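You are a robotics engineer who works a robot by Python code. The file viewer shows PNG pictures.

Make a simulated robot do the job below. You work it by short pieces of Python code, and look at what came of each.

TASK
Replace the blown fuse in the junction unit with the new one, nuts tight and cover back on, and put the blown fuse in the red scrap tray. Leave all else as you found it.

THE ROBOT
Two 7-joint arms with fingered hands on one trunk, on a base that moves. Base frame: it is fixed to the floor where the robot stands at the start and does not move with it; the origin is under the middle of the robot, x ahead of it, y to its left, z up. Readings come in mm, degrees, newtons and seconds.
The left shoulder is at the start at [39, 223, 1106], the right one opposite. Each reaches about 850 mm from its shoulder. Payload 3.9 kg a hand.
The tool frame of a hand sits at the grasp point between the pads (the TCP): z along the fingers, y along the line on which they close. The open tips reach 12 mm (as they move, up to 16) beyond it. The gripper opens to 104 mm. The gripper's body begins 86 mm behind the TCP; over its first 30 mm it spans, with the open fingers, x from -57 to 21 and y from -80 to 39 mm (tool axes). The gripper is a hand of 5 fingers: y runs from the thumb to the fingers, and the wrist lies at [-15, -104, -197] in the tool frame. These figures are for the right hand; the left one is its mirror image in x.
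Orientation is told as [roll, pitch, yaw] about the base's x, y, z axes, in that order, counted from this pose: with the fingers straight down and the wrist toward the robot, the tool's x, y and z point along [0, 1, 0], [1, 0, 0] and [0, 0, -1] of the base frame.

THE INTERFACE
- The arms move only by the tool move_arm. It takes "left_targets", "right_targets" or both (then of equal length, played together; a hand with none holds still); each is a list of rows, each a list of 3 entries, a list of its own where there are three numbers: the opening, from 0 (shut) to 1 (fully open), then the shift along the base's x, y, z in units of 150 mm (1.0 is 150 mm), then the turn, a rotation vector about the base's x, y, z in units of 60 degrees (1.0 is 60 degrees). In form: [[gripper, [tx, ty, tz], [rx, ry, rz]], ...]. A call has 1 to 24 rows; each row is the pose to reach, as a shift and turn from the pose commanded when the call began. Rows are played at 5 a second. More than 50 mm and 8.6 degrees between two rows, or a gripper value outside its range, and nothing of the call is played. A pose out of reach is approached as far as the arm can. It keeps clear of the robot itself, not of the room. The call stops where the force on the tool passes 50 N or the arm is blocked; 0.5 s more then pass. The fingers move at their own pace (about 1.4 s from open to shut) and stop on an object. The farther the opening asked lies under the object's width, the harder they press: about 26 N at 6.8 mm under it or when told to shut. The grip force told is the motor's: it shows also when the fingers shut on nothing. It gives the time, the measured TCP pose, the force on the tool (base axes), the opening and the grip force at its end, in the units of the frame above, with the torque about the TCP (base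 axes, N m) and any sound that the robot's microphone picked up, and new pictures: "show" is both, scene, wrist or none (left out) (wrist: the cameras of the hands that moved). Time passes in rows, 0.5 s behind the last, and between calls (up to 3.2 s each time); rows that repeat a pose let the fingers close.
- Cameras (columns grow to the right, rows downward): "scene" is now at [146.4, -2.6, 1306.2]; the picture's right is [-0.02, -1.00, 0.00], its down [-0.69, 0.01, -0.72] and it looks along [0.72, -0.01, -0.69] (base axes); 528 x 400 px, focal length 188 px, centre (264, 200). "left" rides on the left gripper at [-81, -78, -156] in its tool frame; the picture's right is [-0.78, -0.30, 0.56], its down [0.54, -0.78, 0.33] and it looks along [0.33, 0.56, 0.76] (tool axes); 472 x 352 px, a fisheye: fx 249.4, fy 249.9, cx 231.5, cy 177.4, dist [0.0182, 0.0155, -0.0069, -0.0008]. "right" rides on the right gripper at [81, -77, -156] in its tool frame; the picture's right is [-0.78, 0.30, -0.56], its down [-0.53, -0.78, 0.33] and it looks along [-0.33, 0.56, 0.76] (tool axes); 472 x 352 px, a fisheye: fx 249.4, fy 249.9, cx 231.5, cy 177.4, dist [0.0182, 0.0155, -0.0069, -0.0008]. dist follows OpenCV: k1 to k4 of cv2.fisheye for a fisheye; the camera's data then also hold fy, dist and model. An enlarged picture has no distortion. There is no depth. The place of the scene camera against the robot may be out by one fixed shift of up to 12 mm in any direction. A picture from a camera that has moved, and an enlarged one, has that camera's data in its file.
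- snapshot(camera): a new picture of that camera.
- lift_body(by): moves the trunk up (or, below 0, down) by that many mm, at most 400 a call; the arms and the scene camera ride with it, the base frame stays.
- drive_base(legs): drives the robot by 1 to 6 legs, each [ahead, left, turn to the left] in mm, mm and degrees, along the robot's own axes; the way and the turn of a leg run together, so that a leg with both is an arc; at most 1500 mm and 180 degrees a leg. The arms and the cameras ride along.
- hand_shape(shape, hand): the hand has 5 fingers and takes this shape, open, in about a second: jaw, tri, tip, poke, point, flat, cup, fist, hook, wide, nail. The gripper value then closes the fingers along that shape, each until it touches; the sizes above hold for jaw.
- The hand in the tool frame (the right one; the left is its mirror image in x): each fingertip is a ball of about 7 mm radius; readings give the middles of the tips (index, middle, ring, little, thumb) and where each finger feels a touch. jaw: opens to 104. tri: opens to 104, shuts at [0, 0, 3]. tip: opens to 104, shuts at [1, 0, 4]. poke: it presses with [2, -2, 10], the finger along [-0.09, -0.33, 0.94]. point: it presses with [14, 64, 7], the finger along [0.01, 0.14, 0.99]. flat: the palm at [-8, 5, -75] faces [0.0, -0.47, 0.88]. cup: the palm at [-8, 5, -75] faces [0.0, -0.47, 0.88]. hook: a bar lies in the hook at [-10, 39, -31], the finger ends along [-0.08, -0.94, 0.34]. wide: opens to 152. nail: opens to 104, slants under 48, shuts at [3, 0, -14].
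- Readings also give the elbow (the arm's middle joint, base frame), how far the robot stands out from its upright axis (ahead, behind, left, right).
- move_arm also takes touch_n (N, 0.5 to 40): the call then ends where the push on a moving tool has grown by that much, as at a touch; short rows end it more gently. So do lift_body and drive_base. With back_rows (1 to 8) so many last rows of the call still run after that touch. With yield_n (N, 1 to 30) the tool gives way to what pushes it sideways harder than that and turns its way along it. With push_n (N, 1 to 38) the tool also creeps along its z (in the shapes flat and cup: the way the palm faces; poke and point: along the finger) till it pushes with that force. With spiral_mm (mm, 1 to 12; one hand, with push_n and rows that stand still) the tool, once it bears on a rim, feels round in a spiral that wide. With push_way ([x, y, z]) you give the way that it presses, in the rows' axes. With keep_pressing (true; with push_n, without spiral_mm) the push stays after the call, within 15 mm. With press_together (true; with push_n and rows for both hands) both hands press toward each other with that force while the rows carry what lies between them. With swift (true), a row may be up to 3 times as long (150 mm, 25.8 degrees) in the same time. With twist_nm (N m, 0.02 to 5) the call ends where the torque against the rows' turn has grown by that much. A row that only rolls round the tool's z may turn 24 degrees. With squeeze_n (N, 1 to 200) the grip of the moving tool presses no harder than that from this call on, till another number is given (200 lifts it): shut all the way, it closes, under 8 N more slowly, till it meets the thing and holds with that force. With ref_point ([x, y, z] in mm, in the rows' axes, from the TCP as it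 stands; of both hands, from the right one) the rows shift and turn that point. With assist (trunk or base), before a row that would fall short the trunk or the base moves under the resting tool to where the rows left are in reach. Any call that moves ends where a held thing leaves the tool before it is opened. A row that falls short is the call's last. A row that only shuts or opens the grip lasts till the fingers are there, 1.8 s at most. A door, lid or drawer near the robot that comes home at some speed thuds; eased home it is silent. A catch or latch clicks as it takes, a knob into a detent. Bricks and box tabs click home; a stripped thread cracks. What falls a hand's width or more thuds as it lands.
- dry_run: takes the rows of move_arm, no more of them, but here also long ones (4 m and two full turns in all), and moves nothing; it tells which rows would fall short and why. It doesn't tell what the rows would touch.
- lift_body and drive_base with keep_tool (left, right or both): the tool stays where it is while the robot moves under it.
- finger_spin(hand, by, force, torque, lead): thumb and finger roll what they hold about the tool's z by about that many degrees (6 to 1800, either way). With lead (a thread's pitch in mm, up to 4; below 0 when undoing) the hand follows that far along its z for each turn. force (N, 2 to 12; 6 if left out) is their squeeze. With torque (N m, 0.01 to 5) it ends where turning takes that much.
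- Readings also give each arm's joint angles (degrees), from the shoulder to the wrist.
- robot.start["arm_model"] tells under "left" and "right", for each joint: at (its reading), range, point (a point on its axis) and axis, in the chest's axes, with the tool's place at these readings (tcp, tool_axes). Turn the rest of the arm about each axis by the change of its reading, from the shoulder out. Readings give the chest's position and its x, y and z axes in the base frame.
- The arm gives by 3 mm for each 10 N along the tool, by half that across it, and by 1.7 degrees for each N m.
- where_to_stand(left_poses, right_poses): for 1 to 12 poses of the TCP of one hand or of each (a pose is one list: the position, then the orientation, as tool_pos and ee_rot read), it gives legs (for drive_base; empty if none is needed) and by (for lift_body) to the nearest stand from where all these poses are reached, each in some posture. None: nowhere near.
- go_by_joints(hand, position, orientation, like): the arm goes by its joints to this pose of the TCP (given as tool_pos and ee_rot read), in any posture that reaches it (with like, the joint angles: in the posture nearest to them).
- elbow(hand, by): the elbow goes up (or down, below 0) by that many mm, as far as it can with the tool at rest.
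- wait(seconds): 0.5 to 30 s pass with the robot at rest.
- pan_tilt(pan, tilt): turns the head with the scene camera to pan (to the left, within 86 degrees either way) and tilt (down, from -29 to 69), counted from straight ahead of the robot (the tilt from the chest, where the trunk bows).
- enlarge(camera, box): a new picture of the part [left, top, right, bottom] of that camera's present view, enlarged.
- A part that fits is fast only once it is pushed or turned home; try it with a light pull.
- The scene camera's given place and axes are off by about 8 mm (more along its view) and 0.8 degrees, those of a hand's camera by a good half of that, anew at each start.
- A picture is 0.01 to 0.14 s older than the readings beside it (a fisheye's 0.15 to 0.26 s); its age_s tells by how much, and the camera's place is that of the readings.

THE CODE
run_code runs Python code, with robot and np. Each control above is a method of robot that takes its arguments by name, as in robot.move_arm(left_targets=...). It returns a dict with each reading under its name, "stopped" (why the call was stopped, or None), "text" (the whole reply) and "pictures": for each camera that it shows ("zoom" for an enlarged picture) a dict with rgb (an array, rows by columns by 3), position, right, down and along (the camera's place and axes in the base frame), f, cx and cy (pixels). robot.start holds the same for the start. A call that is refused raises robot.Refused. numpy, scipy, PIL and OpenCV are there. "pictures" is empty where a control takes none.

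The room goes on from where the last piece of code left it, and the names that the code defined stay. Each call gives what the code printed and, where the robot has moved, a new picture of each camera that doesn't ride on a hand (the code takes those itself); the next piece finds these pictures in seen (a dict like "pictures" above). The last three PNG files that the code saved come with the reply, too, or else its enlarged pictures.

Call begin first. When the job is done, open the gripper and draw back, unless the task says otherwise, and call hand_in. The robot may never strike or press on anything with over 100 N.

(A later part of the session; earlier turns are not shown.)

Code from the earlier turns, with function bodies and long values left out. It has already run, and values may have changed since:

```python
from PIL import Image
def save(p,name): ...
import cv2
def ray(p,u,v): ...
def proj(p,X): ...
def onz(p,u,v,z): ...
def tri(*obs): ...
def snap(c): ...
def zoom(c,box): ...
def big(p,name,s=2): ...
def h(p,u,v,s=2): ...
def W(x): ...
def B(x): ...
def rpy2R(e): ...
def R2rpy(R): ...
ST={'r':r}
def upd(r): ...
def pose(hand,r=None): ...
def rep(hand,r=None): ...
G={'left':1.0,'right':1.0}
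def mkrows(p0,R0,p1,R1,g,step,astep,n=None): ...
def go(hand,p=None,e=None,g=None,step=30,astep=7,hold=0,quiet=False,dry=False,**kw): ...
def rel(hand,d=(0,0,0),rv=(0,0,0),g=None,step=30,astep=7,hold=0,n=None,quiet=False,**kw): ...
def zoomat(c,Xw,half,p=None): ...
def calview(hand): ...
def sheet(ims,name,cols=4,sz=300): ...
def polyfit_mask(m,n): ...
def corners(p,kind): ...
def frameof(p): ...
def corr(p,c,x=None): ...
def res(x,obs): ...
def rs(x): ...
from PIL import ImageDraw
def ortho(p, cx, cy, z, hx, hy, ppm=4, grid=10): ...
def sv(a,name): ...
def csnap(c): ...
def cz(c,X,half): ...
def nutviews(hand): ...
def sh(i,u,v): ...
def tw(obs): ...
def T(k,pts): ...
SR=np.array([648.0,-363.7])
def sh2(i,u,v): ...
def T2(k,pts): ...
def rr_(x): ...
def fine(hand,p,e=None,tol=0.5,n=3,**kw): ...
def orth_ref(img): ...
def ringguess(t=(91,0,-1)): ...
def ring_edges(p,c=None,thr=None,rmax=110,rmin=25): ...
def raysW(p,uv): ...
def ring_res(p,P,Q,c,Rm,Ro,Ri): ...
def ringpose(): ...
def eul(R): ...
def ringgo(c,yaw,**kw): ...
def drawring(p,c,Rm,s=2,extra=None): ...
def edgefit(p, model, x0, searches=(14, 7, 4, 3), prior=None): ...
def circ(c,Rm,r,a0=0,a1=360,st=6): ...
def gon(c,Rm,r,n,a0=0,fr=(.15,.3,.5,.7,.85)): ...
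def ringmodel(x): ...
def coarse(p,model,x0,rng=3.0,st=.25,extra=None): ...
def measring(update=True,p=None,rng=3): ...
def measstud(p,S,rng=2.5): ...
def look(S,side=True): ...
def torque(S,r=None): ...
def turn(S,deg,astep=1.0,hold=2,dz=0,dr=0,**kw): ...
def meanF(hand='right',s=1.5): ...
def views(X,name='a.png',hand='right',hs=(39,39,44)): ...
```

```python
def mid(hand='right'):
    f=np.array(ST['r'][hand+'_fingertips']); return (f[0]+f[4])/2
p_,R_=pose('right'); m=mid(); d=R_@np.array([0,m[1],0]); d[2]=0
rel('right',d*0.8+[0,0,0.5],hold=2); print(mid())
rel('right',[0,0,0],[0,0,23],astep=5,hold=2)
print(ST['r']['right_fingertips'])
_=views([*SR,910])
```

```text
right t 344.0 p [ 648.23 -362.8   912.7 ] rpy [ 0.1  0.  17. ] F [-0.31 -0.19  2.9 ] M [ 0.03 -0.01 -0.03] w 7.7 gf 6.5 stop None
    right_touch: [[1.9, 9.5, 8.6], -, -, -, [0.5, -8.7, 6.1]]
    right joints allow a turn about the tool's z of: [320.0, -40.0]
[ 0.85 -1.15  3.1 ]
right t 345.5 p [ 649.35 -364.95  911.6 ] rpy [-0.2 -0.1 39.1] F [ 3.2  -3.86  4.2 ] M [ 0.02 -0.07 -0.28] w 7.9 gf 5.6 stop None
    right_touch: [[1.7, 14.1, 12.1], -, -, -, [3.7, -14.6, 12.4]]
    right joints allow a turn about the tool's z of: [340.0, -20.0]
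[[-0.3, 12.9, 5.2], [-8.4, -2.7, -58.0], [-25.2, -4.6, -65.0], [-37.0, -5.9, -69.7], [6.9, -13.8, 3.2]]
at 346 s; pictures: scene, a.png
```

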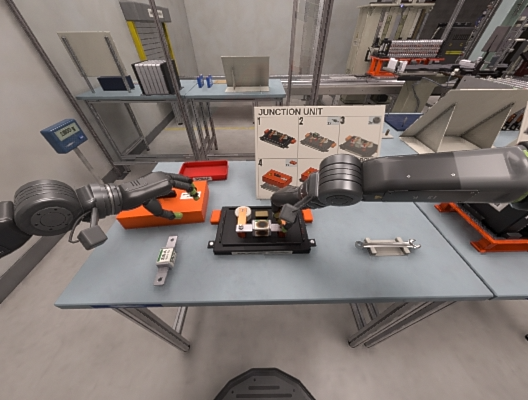

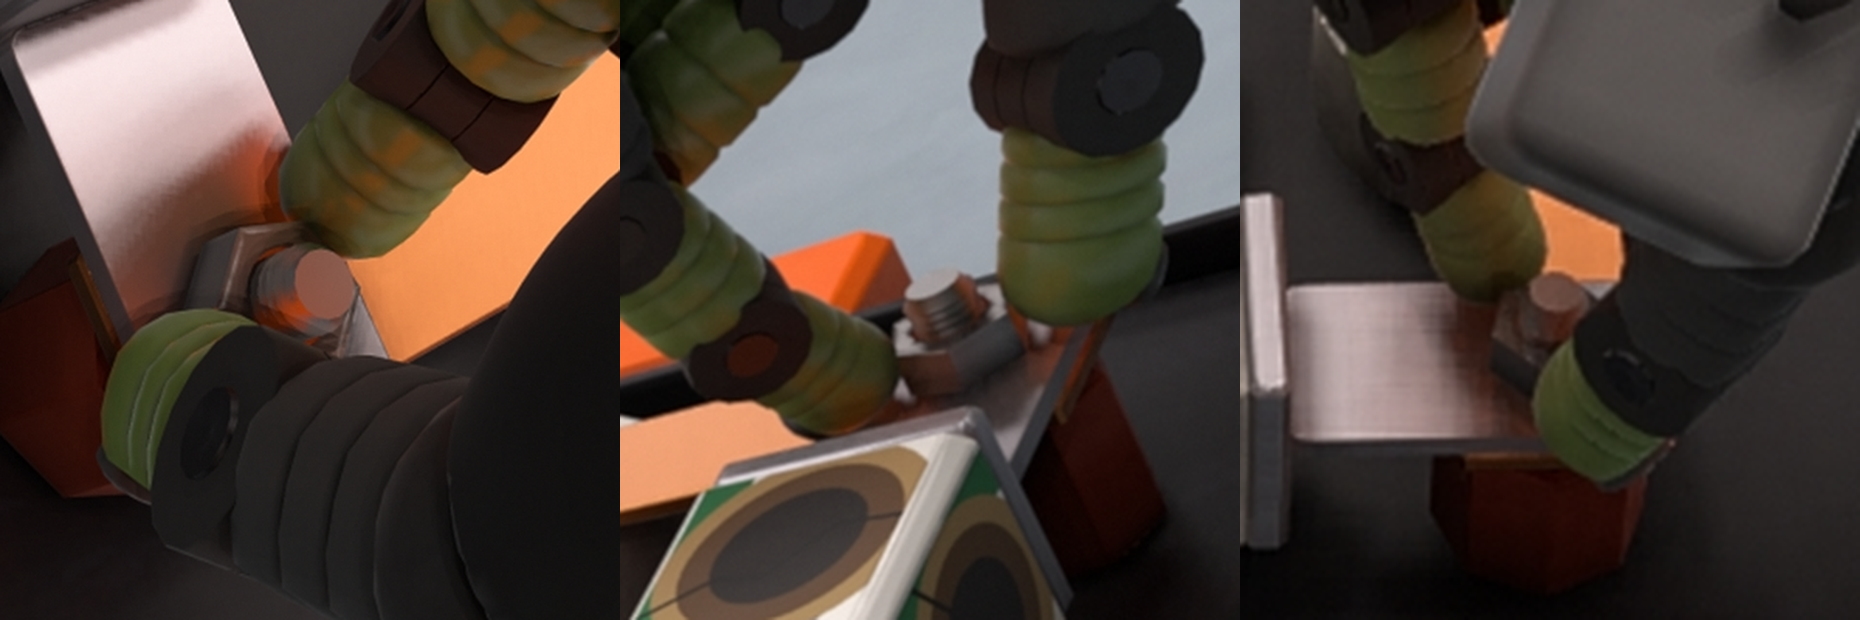

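```python
rel('right',g=0.19,hold=1,quiet=True)
rel('right',[0,0,5],step=2,quiet=True)
go('right',[648,-363.9,916.3],[0,0,-43],astep=8)
rel('right',g=0.0,hold=3,squeeze_n=6); print(ST['r']['right_fingertips'])
ims=[cz('left',[*SR,910],39)['rgb'][136:336,136:336]]
for i in range(3):
    rel('right',[0,0,0],[0,0,20],astep=5,hold=2); print(ST['r']['right_fingertips'])
    ims.append(cz('left',[*SR,910],39)['rgb'][136:336,136:336])
rel('right',g=0.19,hold=3,quiet=True)
ims.append(cz('left',[*SR,910],39)['rgb'][136:336,136:336])
sheet([cv2.resize(a,(500,500),interpolation=cv2.INTER_CUBIC) for a in ims],'a.png',3,500)
```

```text
right t 351.7 p [ 647.21 -364.09  916.7 ] rpy [  0.    0.2 -42.7] F [-0.18  0.08  0.4 ] M [ 0.01 -0.    0.04] w 22.4 gf 0.0 stop None
    right joints allow a turn about the tool's z of: [260.0, -100.0]
right t 353.7 p [ 647.66 -364.08  916.9 ] rpy [  0.    0.2 -42.6] F [-0.32  0.26  1.9 ] M [-0.01 -0.02 -0.01] w 2.1 gf 6.6 stop None
    right_touch: [[1.4, 3.9, 4.9], -, -, -, [0.1, -4.1, 5.5]]
    right joints allow a turn about the tool's z of: [260.0, -100.0]
[[1.8, 7.3, 3.8], [-8.4, -3.1, -55.0], [-24.8, -7.1, -62.5], [-35.5, -7.6, -68.1], [0.6, -9.6, 2.7]]
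right t 355.0 p [ 648.02 -364.24  917.  ] rpy [ -0.3   0.3 -22.7] F [-1.52  1.01  3.  ] M [ 0.    0.01 -0.02] w 4.3 gf 5.8 stop None
    right_touch: [[1.6, 3.9, 4.9], -, -, -, [0.3, -3.7, 5.3]]
    right joints allow a turn about the tool's z of: [280.0, -80.0]
[[1.3, 8.0, 2.9], [-9.2, -2.1, -58.8], [-25.4, -3.8, -65.7], [-36.8, -4.2, -71.4], [1.1, -9.3, 3.5]]
right t 356.4 p [ 647.58 -364.26  917.  ] rpy [-0.1  0.2 -2.6] F [0.09 2.15 2.8 ] M [ 0.03 -0.    0.  ] w 3.8 gf 5.6 stop None
    right_touch: [[0.7, 4.5, 4.3], -, -, -, [0.5, -2.6, 5.1]]
    right joints allow a turn about the tool's z of: [300.0, -60.0]
[[0.9, 8.5, 3.6], [-9.2, -2.1, -58.8], [-25.4, -3.8, -65.7], [-36.8, -4.2, -71.4], [2.6, -8.8, 3.2]]
right t 357.9 p [ 647.7 -363.   917.9] rpy [ 0.2  0.3 17.3] F [-0.84  2.03  2.5 ] M [-0.01  0.04 -0.06] w 4.1 gf 5.5 stop None
    right_touch: [[1.4, 4.1, 4.8], -, -, -, [0.3, -4.3, 4.7]]
    right joints allow a turn about the tool's z of: [320.0, -40.0]
[[0.9, 8.5, 3.6], [-9.2, -2.1, -58.8], [-25.4, -3.8, -65.7], [-36.8, -4.2, -71.4], [1.4, -9.5, 2.7]]
at 360 s; pictures: scene, a.png
```

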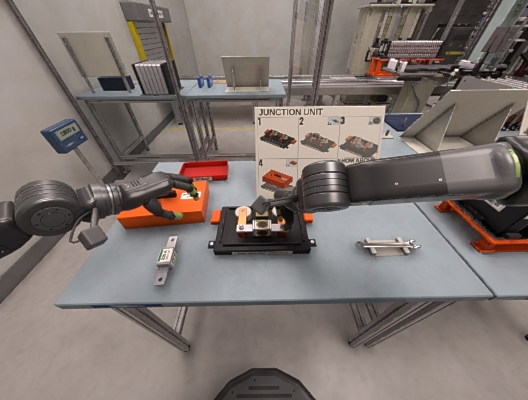

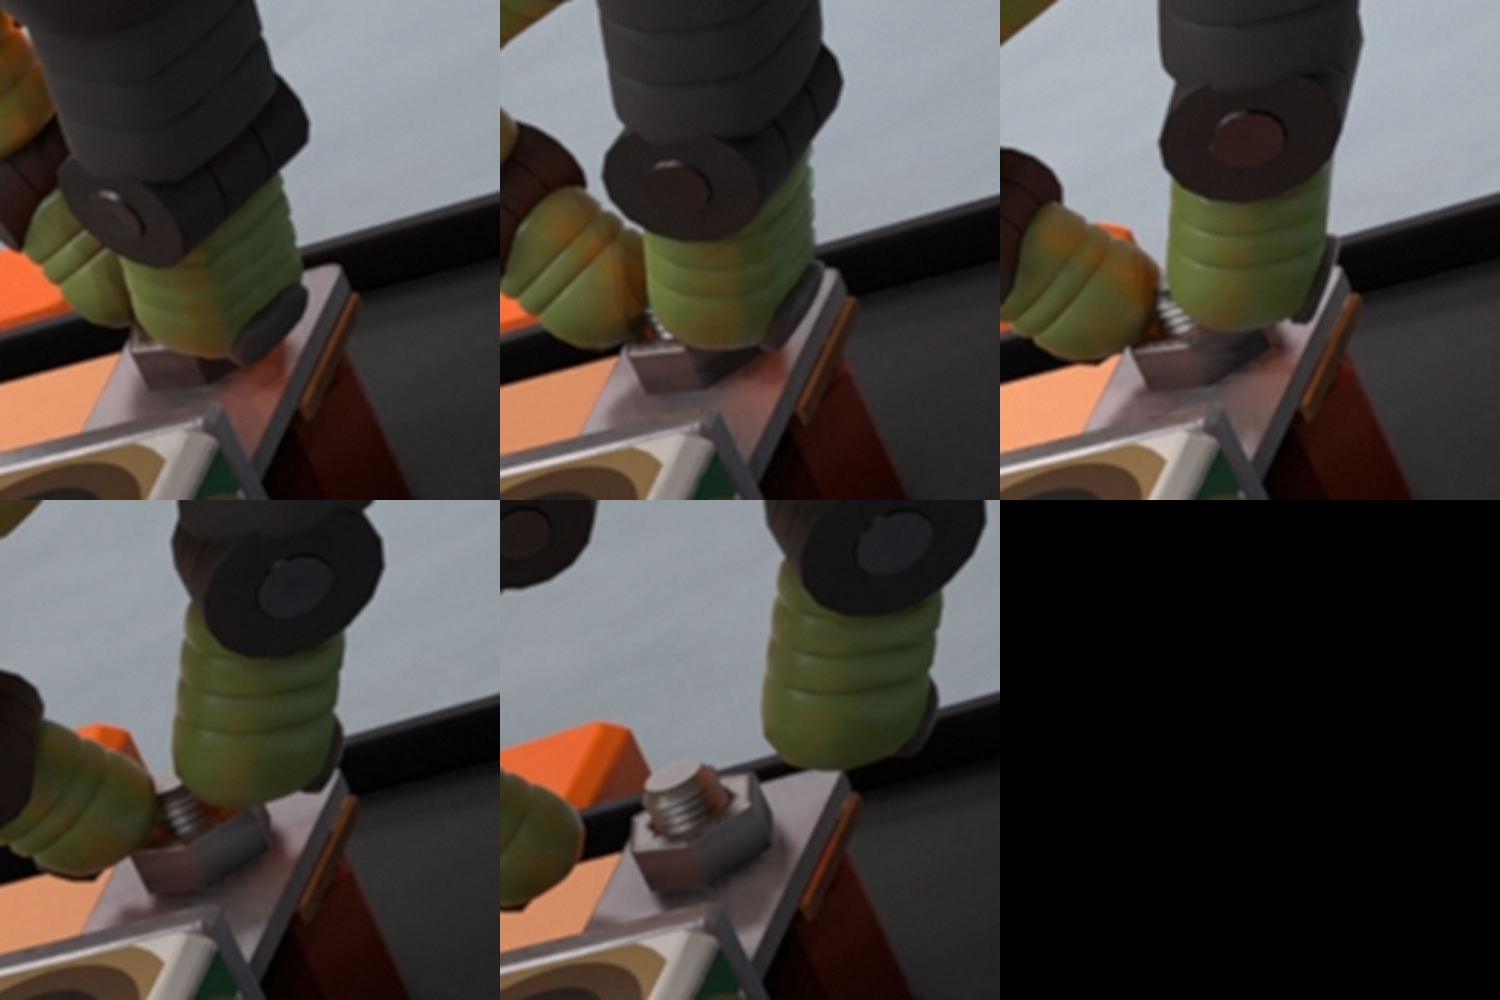

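```python
rel('right',[0,0,25],step=8,quiet=True)
r=upd(robot.hand_shape(shape='nail',hand='right'))
rel('right',g=0.17,hold=3,quiet=True); print(ST['r']['right_fingertips'])
def pinchgo(S,z,yaw,off=(2.3,0,0),hand='right',**kw):
    R=rpy2R([0,0,yaw]); o=np.array(off,float)*([1,1,1] if hand=='right' else [-1,1,1])
    return go(hand,np.r_[S,z]-R@o,R,**kw)
pinchgo(SR,910,17,step=8,quiet=True)
pinchgo(SR,892,17,step=1.2,touch_n=2.5)
print(ST['r']['right_fingertips'])
_=views([*SR,910])
```

```text
[[3.0, 15.7, -13.5], [-8.3, -3.9, -46.8], [-25.4, -7.4, -55.1], [-35.8, -8.0, -61.6], [1.8, -16.9, -15.1]]
right t 369.7 p [ 649.64 -364.31  895.4 ] rpy [-0.1  0.  16.8] F [-0.08  0.8   0.9 ] M [-0.02 -0.04 -0.01] w 17.0 gf 0.1 stop stopped in row 15 (right hand): the force on the tool changed by as much as was asked; the commanded pose now lies on the row's line, as far along as the tool got
    right_touch: [[5.3, 11.6, -7.3], -, -, -, -]
    right joints allow a turn about the tool's z of: [320.0, -40.0]
    stopped in row 15 (right hand): the force on the tool changed by as much as was asked; the commanded pose now lies on the row's line, as far along as the tool got
[[2.6, 15.9, -13.9], [-8.3, -3.9, -46.8], [-25.4, -7.4, -55.1], [-35.8, -8.0, -61.6], [1.8, -16.9, -15.1]]
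at 370 s; pictures: scene, a.png
```

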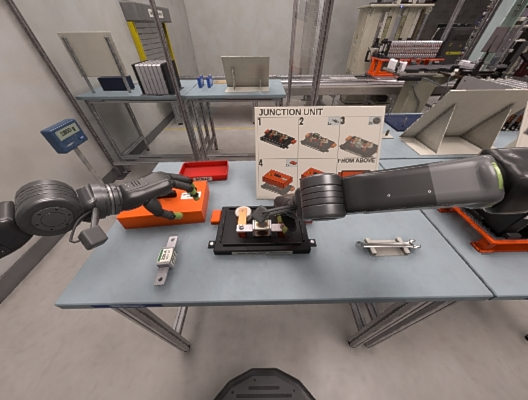

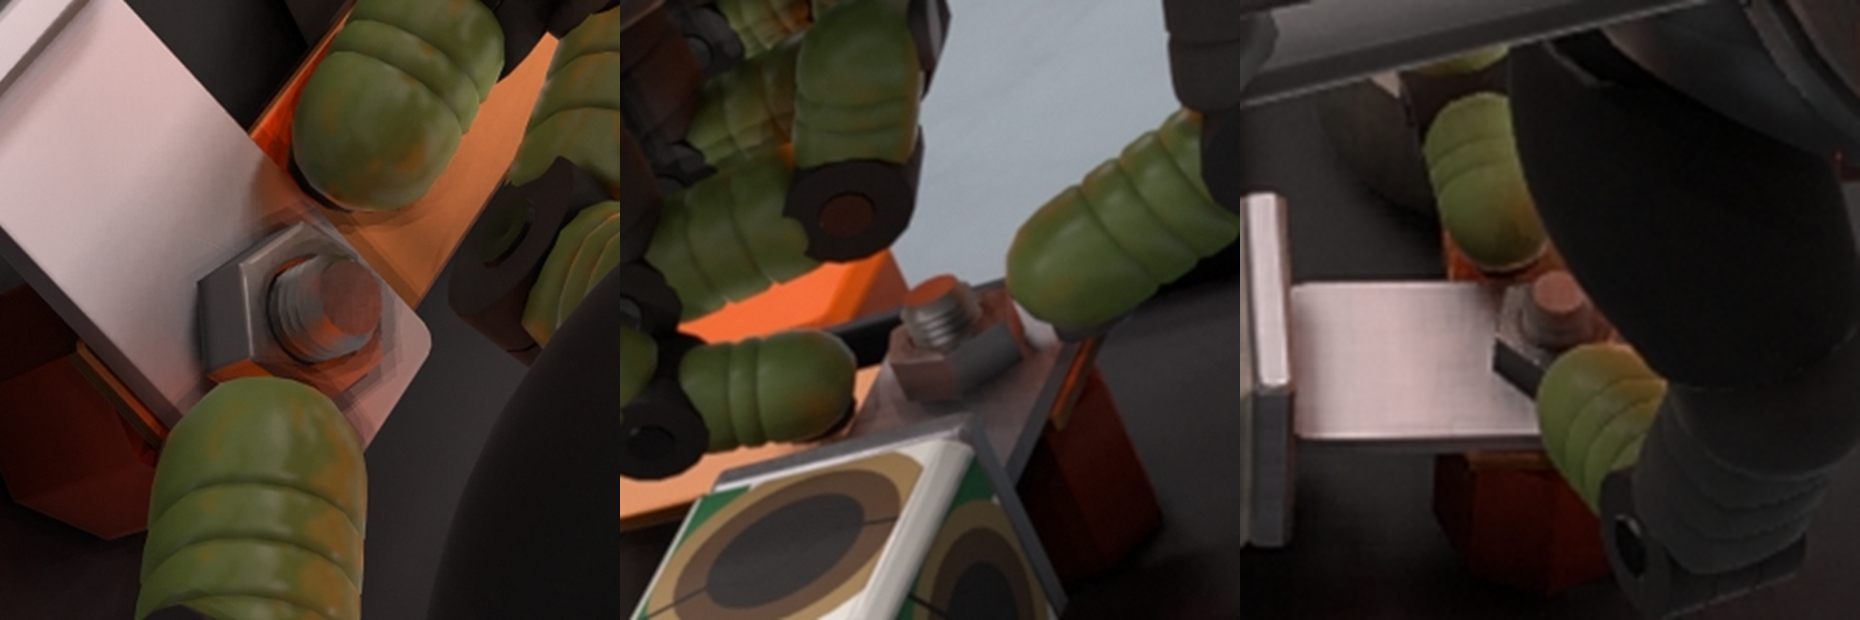

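```python
rel('right',[-1,0,2.5],step=1,hold=1,quiet=True)
rel('right',g=0.0,hold=3,squeeze_n=6); print(ST['r']['right_fingertips'])
ims=[cz('left',[*SR,910],39)['rgb'][136:336,136:336],cz('right',[*SR,910],39)['rgb']]
def spin(deg,hand='right',dz=0,astep=6,hold=1,**kw):
    p_,R_=pose(hand); m=mid(hand); v=R_@np.array([m[0],m[1],0]); v[2]=0
    return rel(hand,[0,0,dz],[0,0,deg],astep=astep,hold=hold,ref_point=B(v).tolist(),**kw)
spin(23); print(ST['r']['right_fingertips'])
ims+=[cz('left',[*SR,910],39)['rgb'][136:336,136:336],cz('right',[*SR,910],39)['rgb']]
sheet([cv2.resize(a,(500,500),interpolation=cv2.INTER_CUBIC) for a in ims],'a.png',2,500)
```

```text
right t 373.1 p [ 647.97 -365.09  898.3 ] rpy [-0.1  0.  16.8] F [ 1.94 -0.33  1.7 ] M [ 0.01  0.   -0.02] w 9.0 gf 5.7 stop None
    right_touch: [[0.9, 5.7, -9.2], -, -, -, [0.2, -6.3, -8.2]]
    right joints allow a turn about the tool's z of: [320.0, -40.0]
[[4.1, 11.6, -13.8], [-7.7, -3.7, -57.4], [-25.0, -6.4, -63.9], [-36.6, -7.0, -68.9], [3.4, -12.8, -15.7]]
right t 374.3 p [ 648.21 -365.53  899.1 ] rpy [-0.1  0.  39.8] F [ 1.08 -0.05 -0.1 ] M [-0.    0.04  0.  ] w 8.8 gf 6.4 stop None
    right_touch: [[0.6, 6.0, -9.2], -, -, -, [-1.5, -6.8, -7.9]]
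    right joints allow a turn about the tool's z of: [340.0, -20.0]
[[4.1, 11.6, -13.8], [-8.1, -2.6, -57.8], [-25.3, -4.2, -66.3], [-36.4, -5.9, -70.1], [3.1, -12.7, -15.0]]
at 374 s; pictures: scene, a.png
```

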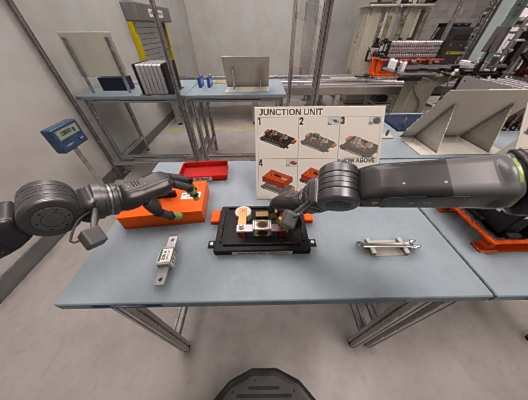

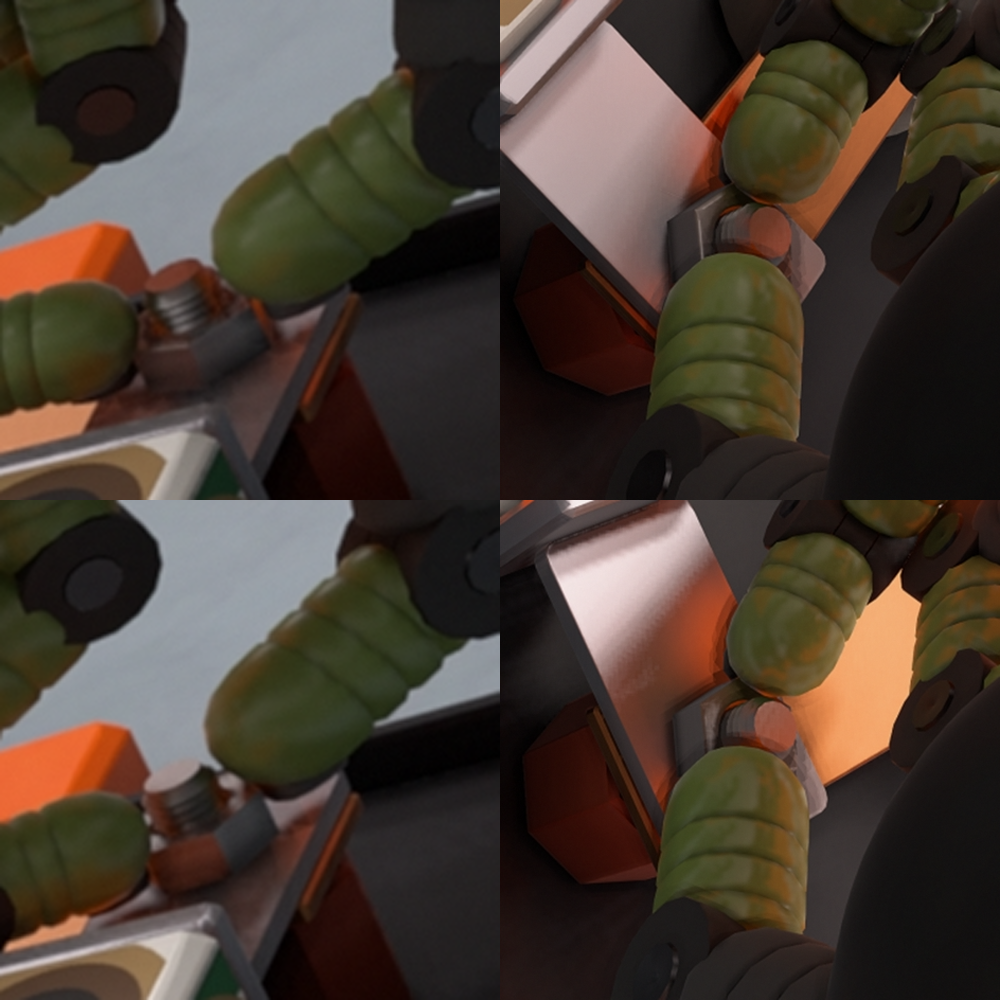

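```python
def stroke(hand,deg,dz,gopen=0.19,off=(2.0,0,0),first_open=True,hold=1,sq=6,**kw):
    # open, turn back by -deg, close, turn by deg (W yaw, + = CCW from above) with dz
    p_,R_=pose(hand); o=np.array(off,float)*([1,1,1] if hand=='right' else [-1,1,1]); v=R_@o
    n=int(np.ceil(abs(deg)/8.0)); rows=[]
    def row(g,a,z): rows.append([g,[0,0,z/150],[0,0,a/60]])
    row(gopen,0,0)
    for k in range(1,n+1): row(gopen,-deg*k/n,0)
    row(gopen,-deg,0); row(0.0,-deg,0); row(0.0,-deg,0)
    for k in range(1,n+1): row(0.0,-deg*(1-k/n),dz*k/n)
    for k in range(hold): row(0.0,0,dz)
    G[hand]=0.0
    r=upd(robot.move_arm(**{hand+'_targets':rows},show='none',ref_point=B(v).tolist(),squeeze_n=sq,**kw))
    p_,R_=pose(hand); f=r[hand+'_fingertips']
    hs=[l for l in r['text'].split('\n') if 'heard' in l]
    print('p',p_,'yaw %.1f'%R2rpy(R_)[2],'F',W(r[hand+'_wrist_force']),'Mz',r[hand+'_moment'][2],'w',r[hand+'_grip_width'],f[0],f[4],r.get(hand+'_touch'),r['stopped'],hs)
    return r
def side(X,c='left',hw=100,sz=500):
    p=cz(c,X,39); u,v=proj(p,B(X))[0].astype(int)
    return np.array(Image.fromarray(p['rgb']).crop((u-hw,v-hw,u+hw,v+hw)).resize((sz,sz),Image.LANCZOS))
NS={'R':0}
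ims=[]
for i in range(6):
    r=stroke('right',60,1.25/6); NS['R']+=1
    if r['stopped']: break
    if i%2: ims.append(side([*SR,910]))
sheet(ims,'a.png',3,500)
```

```text
p [ 647.53 -363.14  898.2 ] yaw 39.9 F [ 0.73  0.88 -0.4 ] Mz -0.02 w 8.1 [2.9, 11.4, -13.1] [2.4, -12.8, -15.9] [[0.9, 7.1, -8.7], None, None, None, [-1.1, -8.3, -7.9]] None []
p [ 648.23 -362.8   900.  ] yaw 40.3 F [1.16 1.34 3.5 ] Mz 0.04 w 8.4 [4.2, 9.9, -14.4] [2.3, -12.8, -15.6] [[2.0, 4.3, -9.0], None, None, None, [0.1, -7.7, -7.7]] None []
p [ 648.02 -363.03  900.3 ] yaw 40.0 F [1.73 1.41 2.4 ] Mz 0.01 w 8.4 [3.4, 11.3, -13.4] [2.3, -12.8, -15.6] [[0.8, 6.0, -9.6], None, None, None, [-0.8, -8.8, -7.8]] None []
p [ 649.23 -364.24  899.4 ] yaw 40.1 F [1.94 0.66 2.9 ] Mz -0.01 w 8.1 [3.4, 11.3, -13.4] [2.3, -12.8, -15.6] [[0.5, 4.7, -8.7], None, None, None, [-0.7, -7.5, -8.5]] None []
p [ 649.35 -363.96  899.2 ] yaw 40.0 F [0.88 0.48 3.  ] Mz 0.0 w 8.6 [3.7, 9.6, -13.7] [2.3, -12.8, -15.6] [[0.8, 4.5, -9.1], None, None, None, [0.0, -8.6, -8.5]] None []
p [ 649.06 -362.19  900.5 ] yaw 40.1 F [1.31 0.95 4.1 ] Mz -0.01 w 7.0 [3.1, 9.6, -13.4] [3.2, -13.2, -15.3] [[1.1, 5.0, -7.7], None, None, None, [-1.5, -8.2, -7.2]] None []
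at 412 s; pictures: scene, a.png
```

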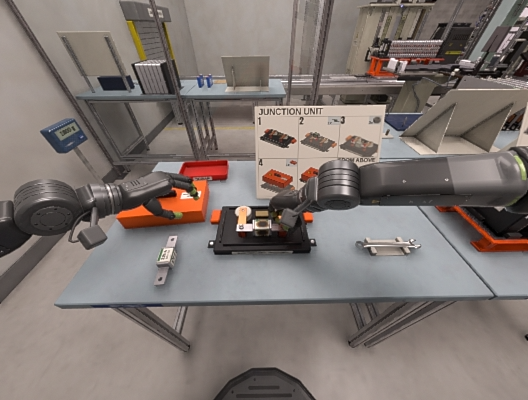

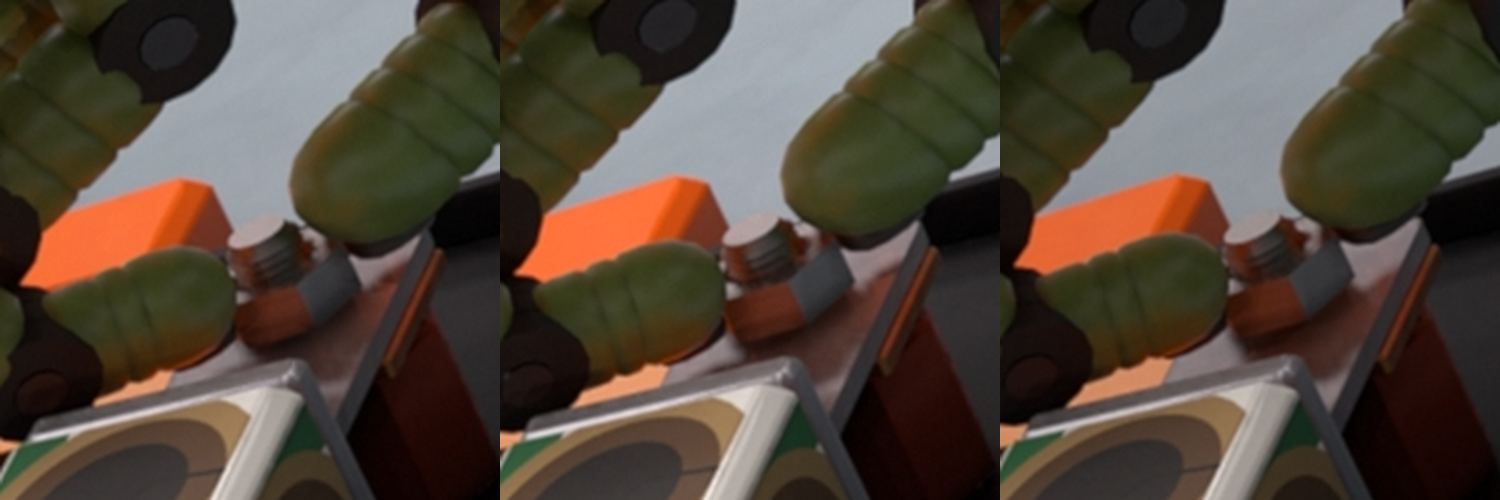

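```python
rel('right',[-0.9,-0.6,0.3],hold=1,quiet=True)
def elev(S,c='left',zc=912,hw=14,ppm=20,p=None):
    X=np.r_[S,zc]; p=p or cz(c,X,39); d=X-W(p['position']); el=np.degrees(np.arctan2(-d[2],np.hypot(d[0],d[1]))); d[2]=0; d/=np.linalg.norm(d); rt=np.array([d[1],-d[0],0])
    n=2*hw*ppm; jj,ii=np.meshgrid(np.arange(n),np.arange(n))
    P=X+((jj+.5)/ppm-hw)[...,None]*rt+(hw-(ii+.5)/ppm)[...,None]*np.array([0,0,1.])
    uv=proj(p,B(P.reshape(-1,3))).reshape(n,n,2).astype(np.float32); a=cv2.remap(p['rgb'],uv[...,0],uv[...,1],cv2.INTER_CUBIC)
    a=(255*(a/255.)**.7).astype(np.uint8)
    im=Image.fromarray(a); dr=ImageDraw.Draw(im,'RGBA')
    for z in range(int(zc-hw)+1,int(zc+hw)):
        if z%2==0: i=(zc+hw-z)*ppm; dr.line([(0,i),(n,i)],fill=(0,255,255,45)); dr.text((2,i-11),str(z),fill=(255,255,0,255))
    dr.line([(n/2,0),(n/2,n)],fill=(0,255,255,45)); dr.text((n-60,2),'el %.0f'%el,fill=(255,255,0,255))
    return np.array(im)
ims=[elev(SR)]
for i in range(18):
    r=stroke('right',60,1.25/6); NS['R']+=1
    if r['stopped']: break
    if i%9==8: ims.append(elev(SR))
sv(np.hstack(ims),'a.png'); print(NS)
```

```text
p [ 648.15 -364.19  899.9 ] yaw 40.2 F [ 2.98  1.51 -0.4 ] Mz -0.04 w 8.2 [2.6, 10.8, -13.4] [3.0, -13.1, -14.8] [[1.4, 5.9, -9.0], None, None, None, [-1.1, -7.0, -8.1]] None []
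p [ 648.57 -365.7   900.7 ] yaw 39.7 F [ 4.03 -0.06  2.6 ] Mz -0.01 w 9.0 [2.4, 10.6, -14.5] [2.7, -13.2, -16.5] [[1.9, 5.7, -8.6], None, None, None, [-1.4, -6.9, -8.3]] None []
p [ 648.24 -365.22  900.6 ] yaw 40.3 F [2.12 0.8  2.5 ] Mz -0.02 w 8.5 [2.4, 10.6, -14.5] [2.5, -12.3, -15.9] [[1.7, 5.8, -8.6], None, None, None, [-1.7, -8.2, -8.3]] None []
p [ 648.65 -365.51  901.2 ] yaw 39.8 F [5.14 0.2  1.  ] Mz 0.0 w 8.2 [4.3, 10.9, -13.1] [4.0, -14.0, -14.9] [[2.2, 7.2, -9.5], None, None, None, [-1.6, -5.9, -8.0]] None []
p [ 648.61 -363.19  901.4 ] yaw 40.0 F [4.35 3.08 3.7 ] Mz -0.02 w 6.7 [3.3, 9.5, -13.4] [3.3, -10.6, -16.0] [[2.0, 4.9, -8.3], None, None, None, [1.3, -4.5, -9.8]] None []
p [ 648.1  -365.04  901.5 ] yaw 39.9 F [3.5  0.94 2.6 ] Mz 0.01 w 7.8 [2.8, 11.5, -13.2] [1.8, -13.4, -15.9] [[2.1, 5.5, -8.9], None, None, None, [-1.6, -7.2, -7.7]] None []
p [ 648.32 -365.03  901.4 ] yaw 39.8 F [4.55 0.36 2.2 ] Mz -0.02 w 7.4 [3.6, 11.4, -13.7] [2.1, -13.1, -15.2] [[1.6, 6.1, -9.4], None, None, None, [0.2, -7.8, -8.5]] None []
p [ 647.78 -364.79  901.9 ] yaw 40.2 F [1.35 1.04 2.4 ] Mz -0.02 w 8.5 [3.1, 11.0, -13.0] [2.1, -13.1, -15.2] [[1.2, 5.6, -9.1], None, None, None, [-1.1, -7.1, -7.7]] None []
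p [ 649.16 -364.64  902.3 ] yaw 39.9 F [4.73 0.28 1.4 ] Mz 0.0 w 8.4 [3.1, 10.8, -12.4] [2.9, -13.2, -16.4] [[2.2, 6.1, -8.3], None, None, None, [-1.6, -7.2, -8.1]] None []
p [ 649.21 -364.78  902.  ] yaw 40.1 F [3.9  1.09 0.4 ] Mz -0.02 w 7.4 [3.2, 10.7, -13.3] [3.7, -12.6, -14.9] [[2.8, 6.0, -7.4], None, None, None, [0.2, -7.1, -8.0]] None []
p [ 648.78 -364.26  902.1 ] yaw 40.1 F [4.33 1.34 2.  ] Mz -0.01 w 9.1 [3.4, 11.5, -14.6] [2.5, -12.6, -16.0] [[1.2, 6.7, -8.9], None, None, None, [-0.4, -7.6, -7.7]] None []
p [ 648.53 -363.59  902.9 ] yaw 40.3 F [0.4  0.15 4.9 ] Mz -0.01 w 8.1 [3.4, 10.1, -13.0] [2.9, -12.8, -15.0] [[1.2, 5.8, -8.2], None, None, None, [-1.2, -7.6, -7.8]] None []
p [ 649.94 -365.11  902.  ] yaw 40.0 F [3.96 0.51 1.7 ] Mz -0.01 w 8.8 [3.8, 10.7, -13.1] [2.9, -12.5, -15.8] [[2.0, 4.9, -9.5], None, None, None, [0.3, -7.3, -8.4]] None []
p [ 649.6  -364.63  902.2 ] yaw 40.1 F [ 3.85  1.23 -0.1 ] Mz 0.01 w 8.2 [2.9, 10.8, -13.0] [2.9, -12.5, -15.8] [[2.0, 6.2, -9.1], None, None, None, [-1.0, -6.3, -7.5]] None []
p [ 649.75 -365.02  902.2 ] yaw 40.2 F [4.48 0.94 0.6 ] Mz -0.03 w 8.9 [3.9, 10.6, -13.3] [2.9, -12.5, -15.8] [[2.6, 5.6, -9.5], None, None, None, [-0.1, -7.3, -9.0]] None []
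p [ 650.03 -365.15  903.9 ] yaw 39.8 F [4.14 1.64 1.4 ] Mz 0.0 w 7.8 [2.6, 11.5, -12.4] [1.8, -12.6, -15.5] [[2.2, 5.8, -7.6], None, None, None, [-1.3, -8.1, -8.2]] None []
p [ 650.05 -365.59  904.4 ] yaw 39.8 F [2.85 1.46 1.  ] Mz 0.01 w 7.4 [2.6, 11.5, -12.4] [1.8, -12.6, -15.5] [[1.8, 6.4, -8.3], None, None, None, [-1.5, -6.8, -7.5]] None []
p [ 649.85 -365.29  903.6 ] yaw 39.8 F [1.32 0.5  2.4 ] Mz -0.03 w 8.5 [4.2, 11.0, -13.8] [2.5, -13.0, -15.0] [[1.1, 4.5, -7.7], None, None, None, [-0.7, -8.1, -7.7]] None []
{'R': 24}
at 536 s; pictures: scene, a.png
```

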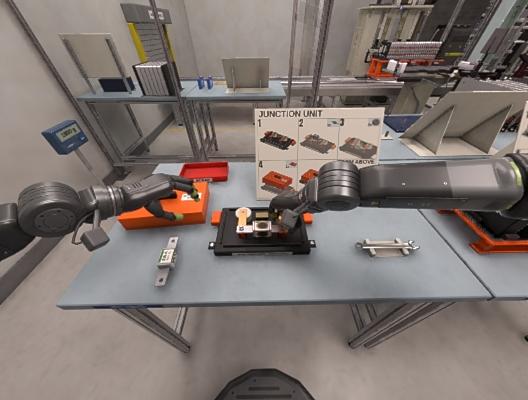

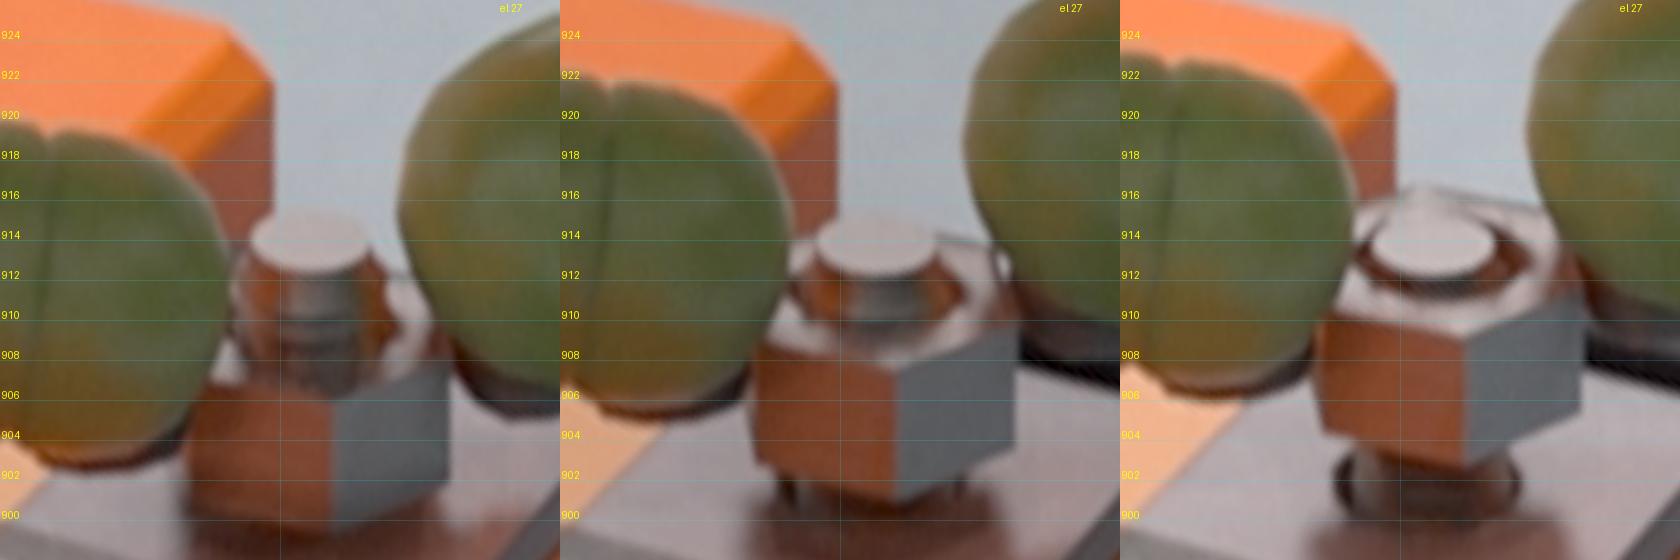

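```python
rel('right',[0.9,0.3,0.3],hold=1,quiet=True)
ims=[]
for i in range(16):
    r=stroke('right',60,1.25/6); NS['R']+=1
    if r['stopped']: break
    if i%8==7: ims.append(elev(SR))
sv(np.hstack(ims),'a.png'); print(NS)
```

```text
p [ 650.16 -365.1   904.  ] yaw 40.0 F [1.61 2.35 2.4 ] Mz 0.03 w 7.1 [3.0, 9.9, -13.2] [2.5, -13.0, -15.0] [[-1.2, 4.8, -8.0], None, None, None, [-0.1, -7.6, -7.9]] None []
p [ 649.98 -365.01  904.2 ] yaw 40.0 F [0.75 2.63 1.  ] Mz -0.01 w 7.6 [4.3, 9.4, -13.6] [2.5, -13.0, -15.0] [[-0.3, 5.0, -8.0], None, None, None, [-0.9, -8.2, -8.1]] None []
p [ 649.98 -365.01  904.2 ] yaw 39.8 F [2.43 0.77 0.2 ] Mz -0.01 w 7.9 [4.3, 9.4, -13.6] [1.9, -12.4, -15.0] [[-0.1, 4.9, -7.2], None, None, None, [-1.7, -7.7, -7.5]] None []
p [ 650.34 -365.18  906.2 ] yaw 39.9 F [ 1.51  2.61 -0.6 ] Mz -0.04 w 7.0 [2.4, 9.8, -12.7] [2.5, -12.9, -15.4] [[-0.1, 4.9, -8.6], None, None, None, [-0.9, -8.5, -7.7]] None []
p [ 648.65 -364.31  905.1 ] yaw 40.1 F [1.42 1.44 0.4 ] Mz 0.0 w 7.6 [4.5, 10.0, -13.2] [2.5, -12.9, -15.4] [[-0.6, 4.7, -7.8], None, None, None, [-1.3, -8.0, -7.7]] None []
p [ 649.15 -363.21  904.1 ] yaw 39.9 F [0.06 1.84 0.8 ] Mz 0.01 w 8.3 [4.6, 11.2, -12.9] [2.5, -12.9, -15.4] [[0.6, 5.4, -7.8], None, None, None, [-1.5, -7.6, -7.8]] None []
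p [ 648.13 -364.73  904.3 ] yaw 40.1 F [ 0.79  3.7  -0.9 ] Mz -0.02 w 7.3 [3.6, 10.1, -12.2] [2.5, -12.9, -15.4] [[-0.2, 5.0, -7.7], None, None, None, [-1.3, -8.2, -7.5]] None []
p [ 648.11 -365.27  904.5 ] yaw 39.8 F [-0.16  1.83  1.8 ] Mz -0.02 w 8.0 [3.6, 10.1, -12.2] [2.5, -12.9, -15.4] [[0.3, 5.3, -8.2], None, None, None, [-0.7, -8.1, -7.4]] None []
p [ 649.07 -363.62  905.9 ] yaw 39.9 F [1.38 2.34 1.4 ] Mz -0.04 w 7.0 [3.6, 10.1, -12.2] [3.4, -13.8, -14.9] [[0.1, 4.3, -7.9], None, None, None, [-0.9, -8.0, -7.1]] None []
p [ 649.52 -364.81  905.6 ] yaw 39.8 F [0.24 0.77 1.  ] Mz 0.01 w 7.9 [2.6, 10.2, -12.7] [3.7, -13.1, -15.6] [[-0.6, 4.6, -7.8], None, None, None, [-1.1, -7.3, -7.8]] None []
p [ 650.89 -363.23  903.9 ] yaw 39.6 F [ 3.73  2.92 -0.1 ] Mz 0.0 w 3.4 [5.0, 8.0, -13.2] [3.2, -8.0, -16.9] [[1.8, 3.5, -6.3], None, None, None, None] stopped in row 21 (right hand): the held thing left the tool; the commanded pose is now the measured one []
{'R': 35}
at 605 s; pictures: scene, a.png
```

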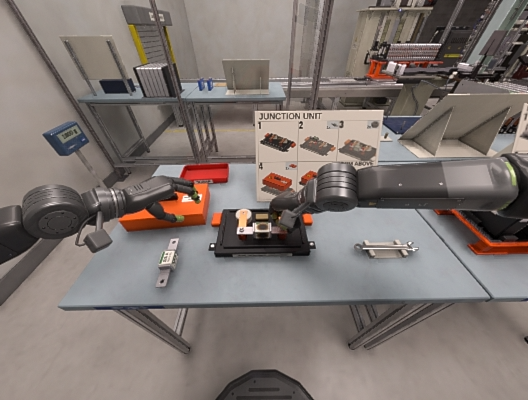

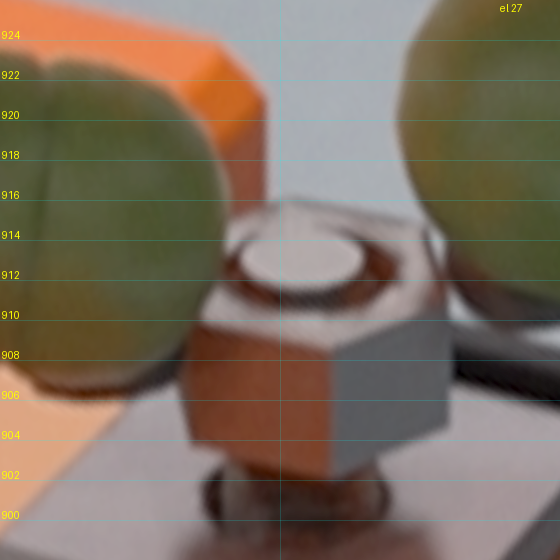

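```python
rel('right',g=0.19,hold=2)
a,zl,zs=views([*SR,910]); sv(elev(SR),'b.png')
```

```text
right t 606.6 p [ 650.9  -363.46  903.7 ] rpy [-0.1  0.1 39.6] F [-0.43 -1.45  1.2 ] M [-0.04  0.02  0.04] w 20.7 gf 0.0 stop None
    right joints allow a turn about the tool's z of: [340.0, -20.0]
at 607 s; pictures: scene, a.png, b.png
```

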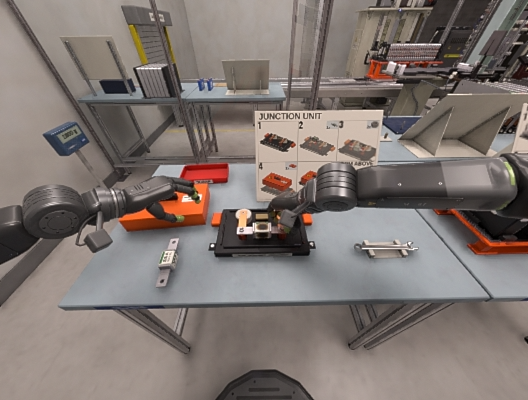

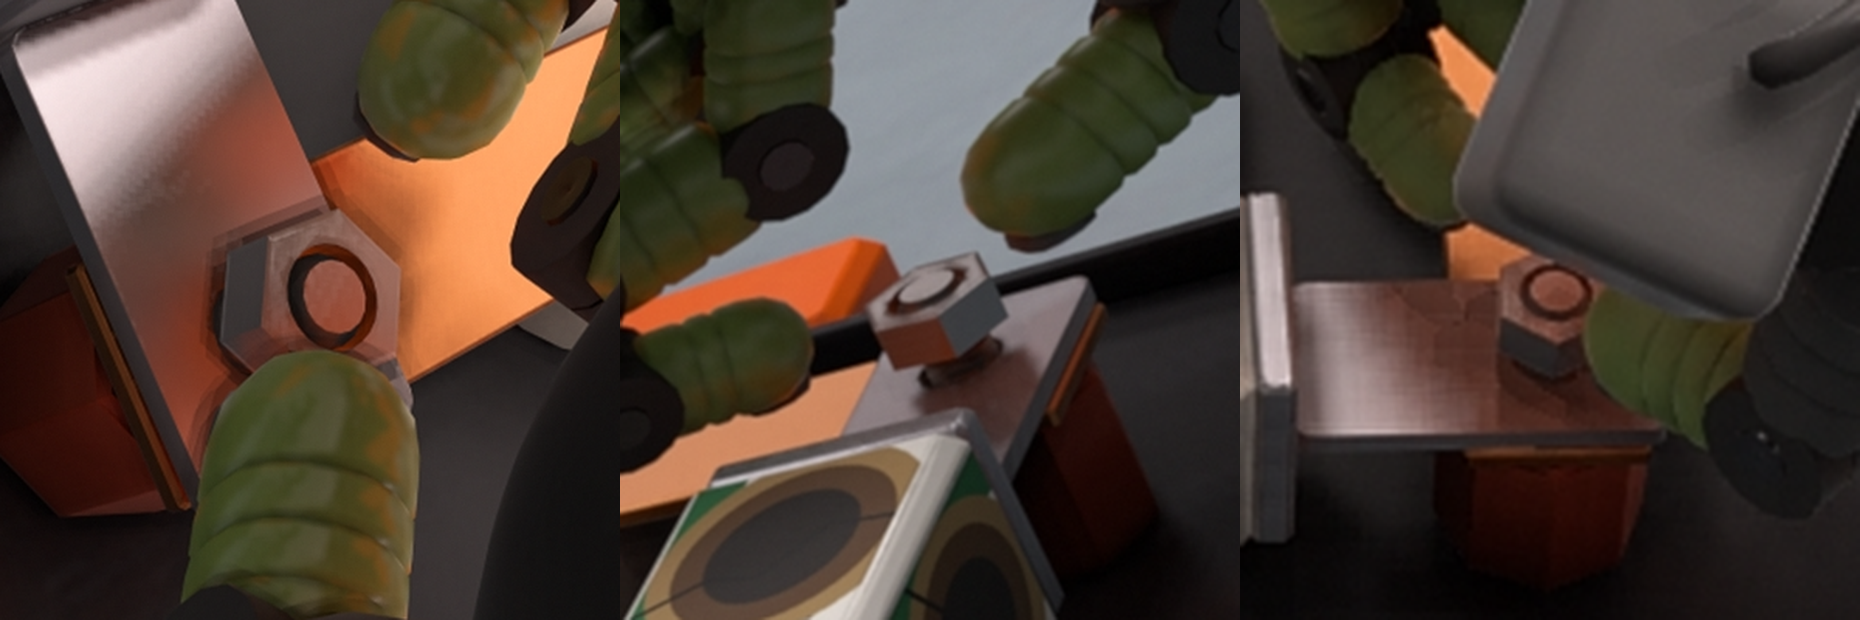

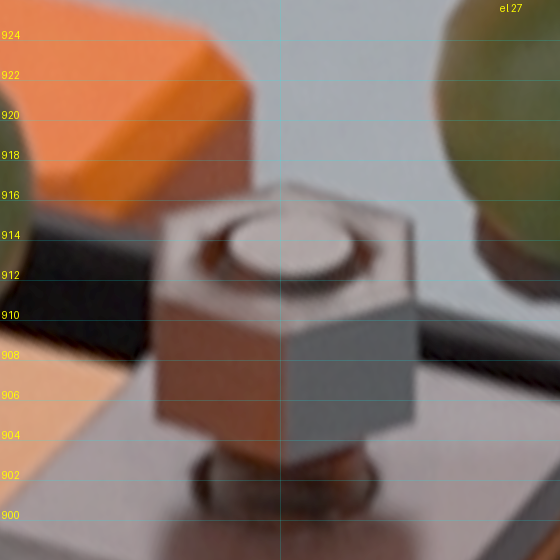

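```python
pinchgo(SR,900.7,27,off=(1.8,0,0),step=1.5,astep=4,hold=1)
rel('right',g=0.0,hold=3,squeeze_n=5); print(ST['r']['right_fingertips'])
ims=[elev(SR)]
rel('right',[0,0,3],step=0.7,hold=3); ims.append(elev(SR))
sv(np.hstack(ims),'a.png')
```

```text
right t 608.5 p [ 647.64 -365.82  902.  ] rpy [ 0.1 -0.2 26.7] F [-0.41  0.07  0.6 ] M [ 0.   -0.01  0.02] w 20.7 gf 0.0 stop None
    right joints allow a turn about the tool's z of: [330.0, -30.0]
right t 610.2 p [ 648.76 -366.    903.2 ] rpy [-0.  -0.2 26.7] F [2.28 1.16 0.9 ] M [-0.01 -0.    0.01] w 8.7 gf 5.1 stop None
    right_touch: [[0.8, 6.1, -8.8], -, -, -, [-0.1, -7.2, -9.4]]
    right joints allow a turn about the tool's z of: [330.0, -30.0]
[[4.0, 11.4, -13.0], [-8.0, -3.3, -55.9], [-25.5, -6.9, -62.9], [-35.6, -6.6, -67.8], [3.7, -12.5, -15.5]]
right t 612.2 p [ 648.68 -366.18  905.5 ] rpy [ 0.  -0.1 26.7] F [ 1.94  1.87 -0.1 ] M [-0.    0.02 -0.01] w 8.3 gf 5.1 stop None
    right_touch: [[0.9, 5.8, -8.1], -, -, -, [-1.8, -8.0, -8.0]]
    right joints allow a turn about the tool's z of: [330.0, -30.0]
at 612 s; pictures: scene, a.png
```

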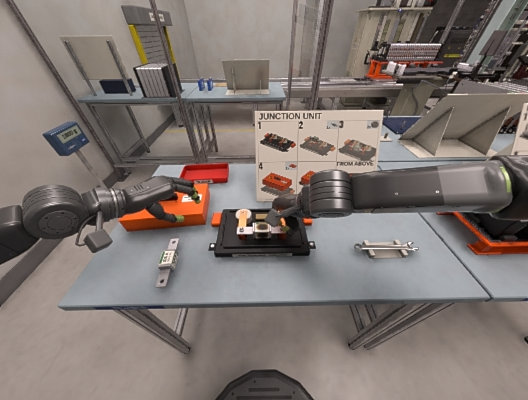

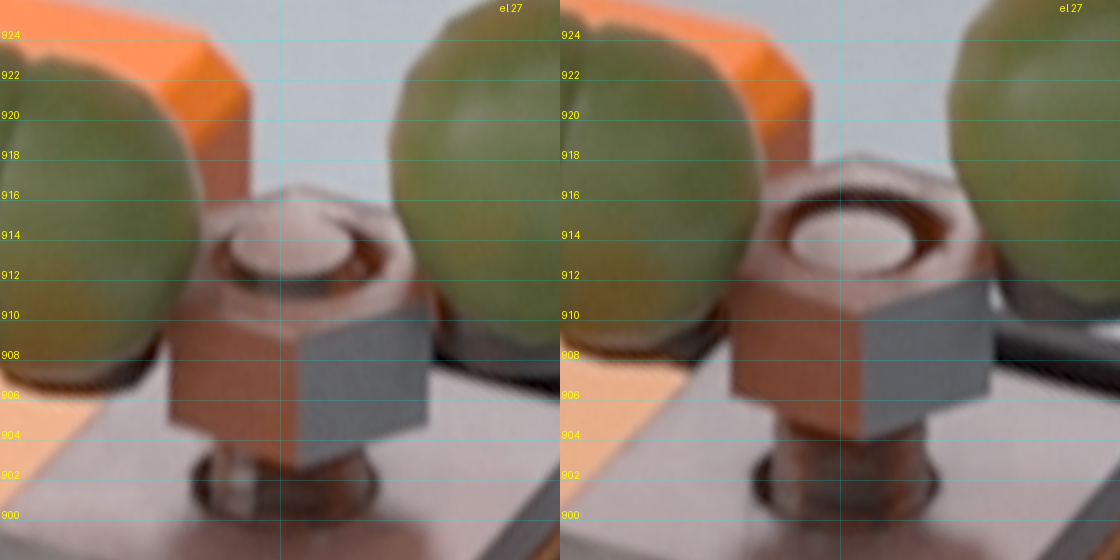

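```python
rel('right',[0.7,0.7,-3],step=1,hold=1,quiet=True)
rel('right',g=0.17,hold=1,quiet=True)
rel('right',[0,0,-1.5],step=1,hold=1,quiet=True)
rel('right',g=0.0,hold=3,squeeze_n=5); print(ST['r']['right_fingertips'])
ims=[elev(SR)]
rel('right',[0,0,5],step=0.8,hold=3); ims.append(elev(SR))
sv(np.hstack(ims),'a.png')
```

```text
right t 617.4 p [ 648.97 -364.56  901.1 ] rpy [-0.  -0.2 26.7] F [ 1.38  0.14 -0.1 ] M [ 0.01 -0.02 -0.01] w 8.7 gf 5.1 stop None
    right_touch: [[1.0, 6.3, -10.5], -, -, -, [2.1, -8.7, -12.2]]
    right joints allow a turn about the tool's z of: [330.0, -30.0]
[[3.8, 10.8, -13.2], [-8.9, -4.2, -55.4], [-24.2, -5.2, -63.0], [-35.6, -6.5, -67.9], [3.6, -14.0, -16.7]]
right t 619.5 p [ 648.09 -364.82  904.9 ] rpy [-0.  -0.2 26.7] F [ 0.57  0.29 -0.4 ] M [ 0.04  0.01 -0.01] w 8.6 gf 5.4 stop None
    right_touch: [[0.3, 4.8, -8.3], -, -, -, [-0.2, -8.8, -9.1]]
    right joints allow a turn about the tool's z of: [330.0, -30.0]
at 620 s; pictures: scene, a.png
```

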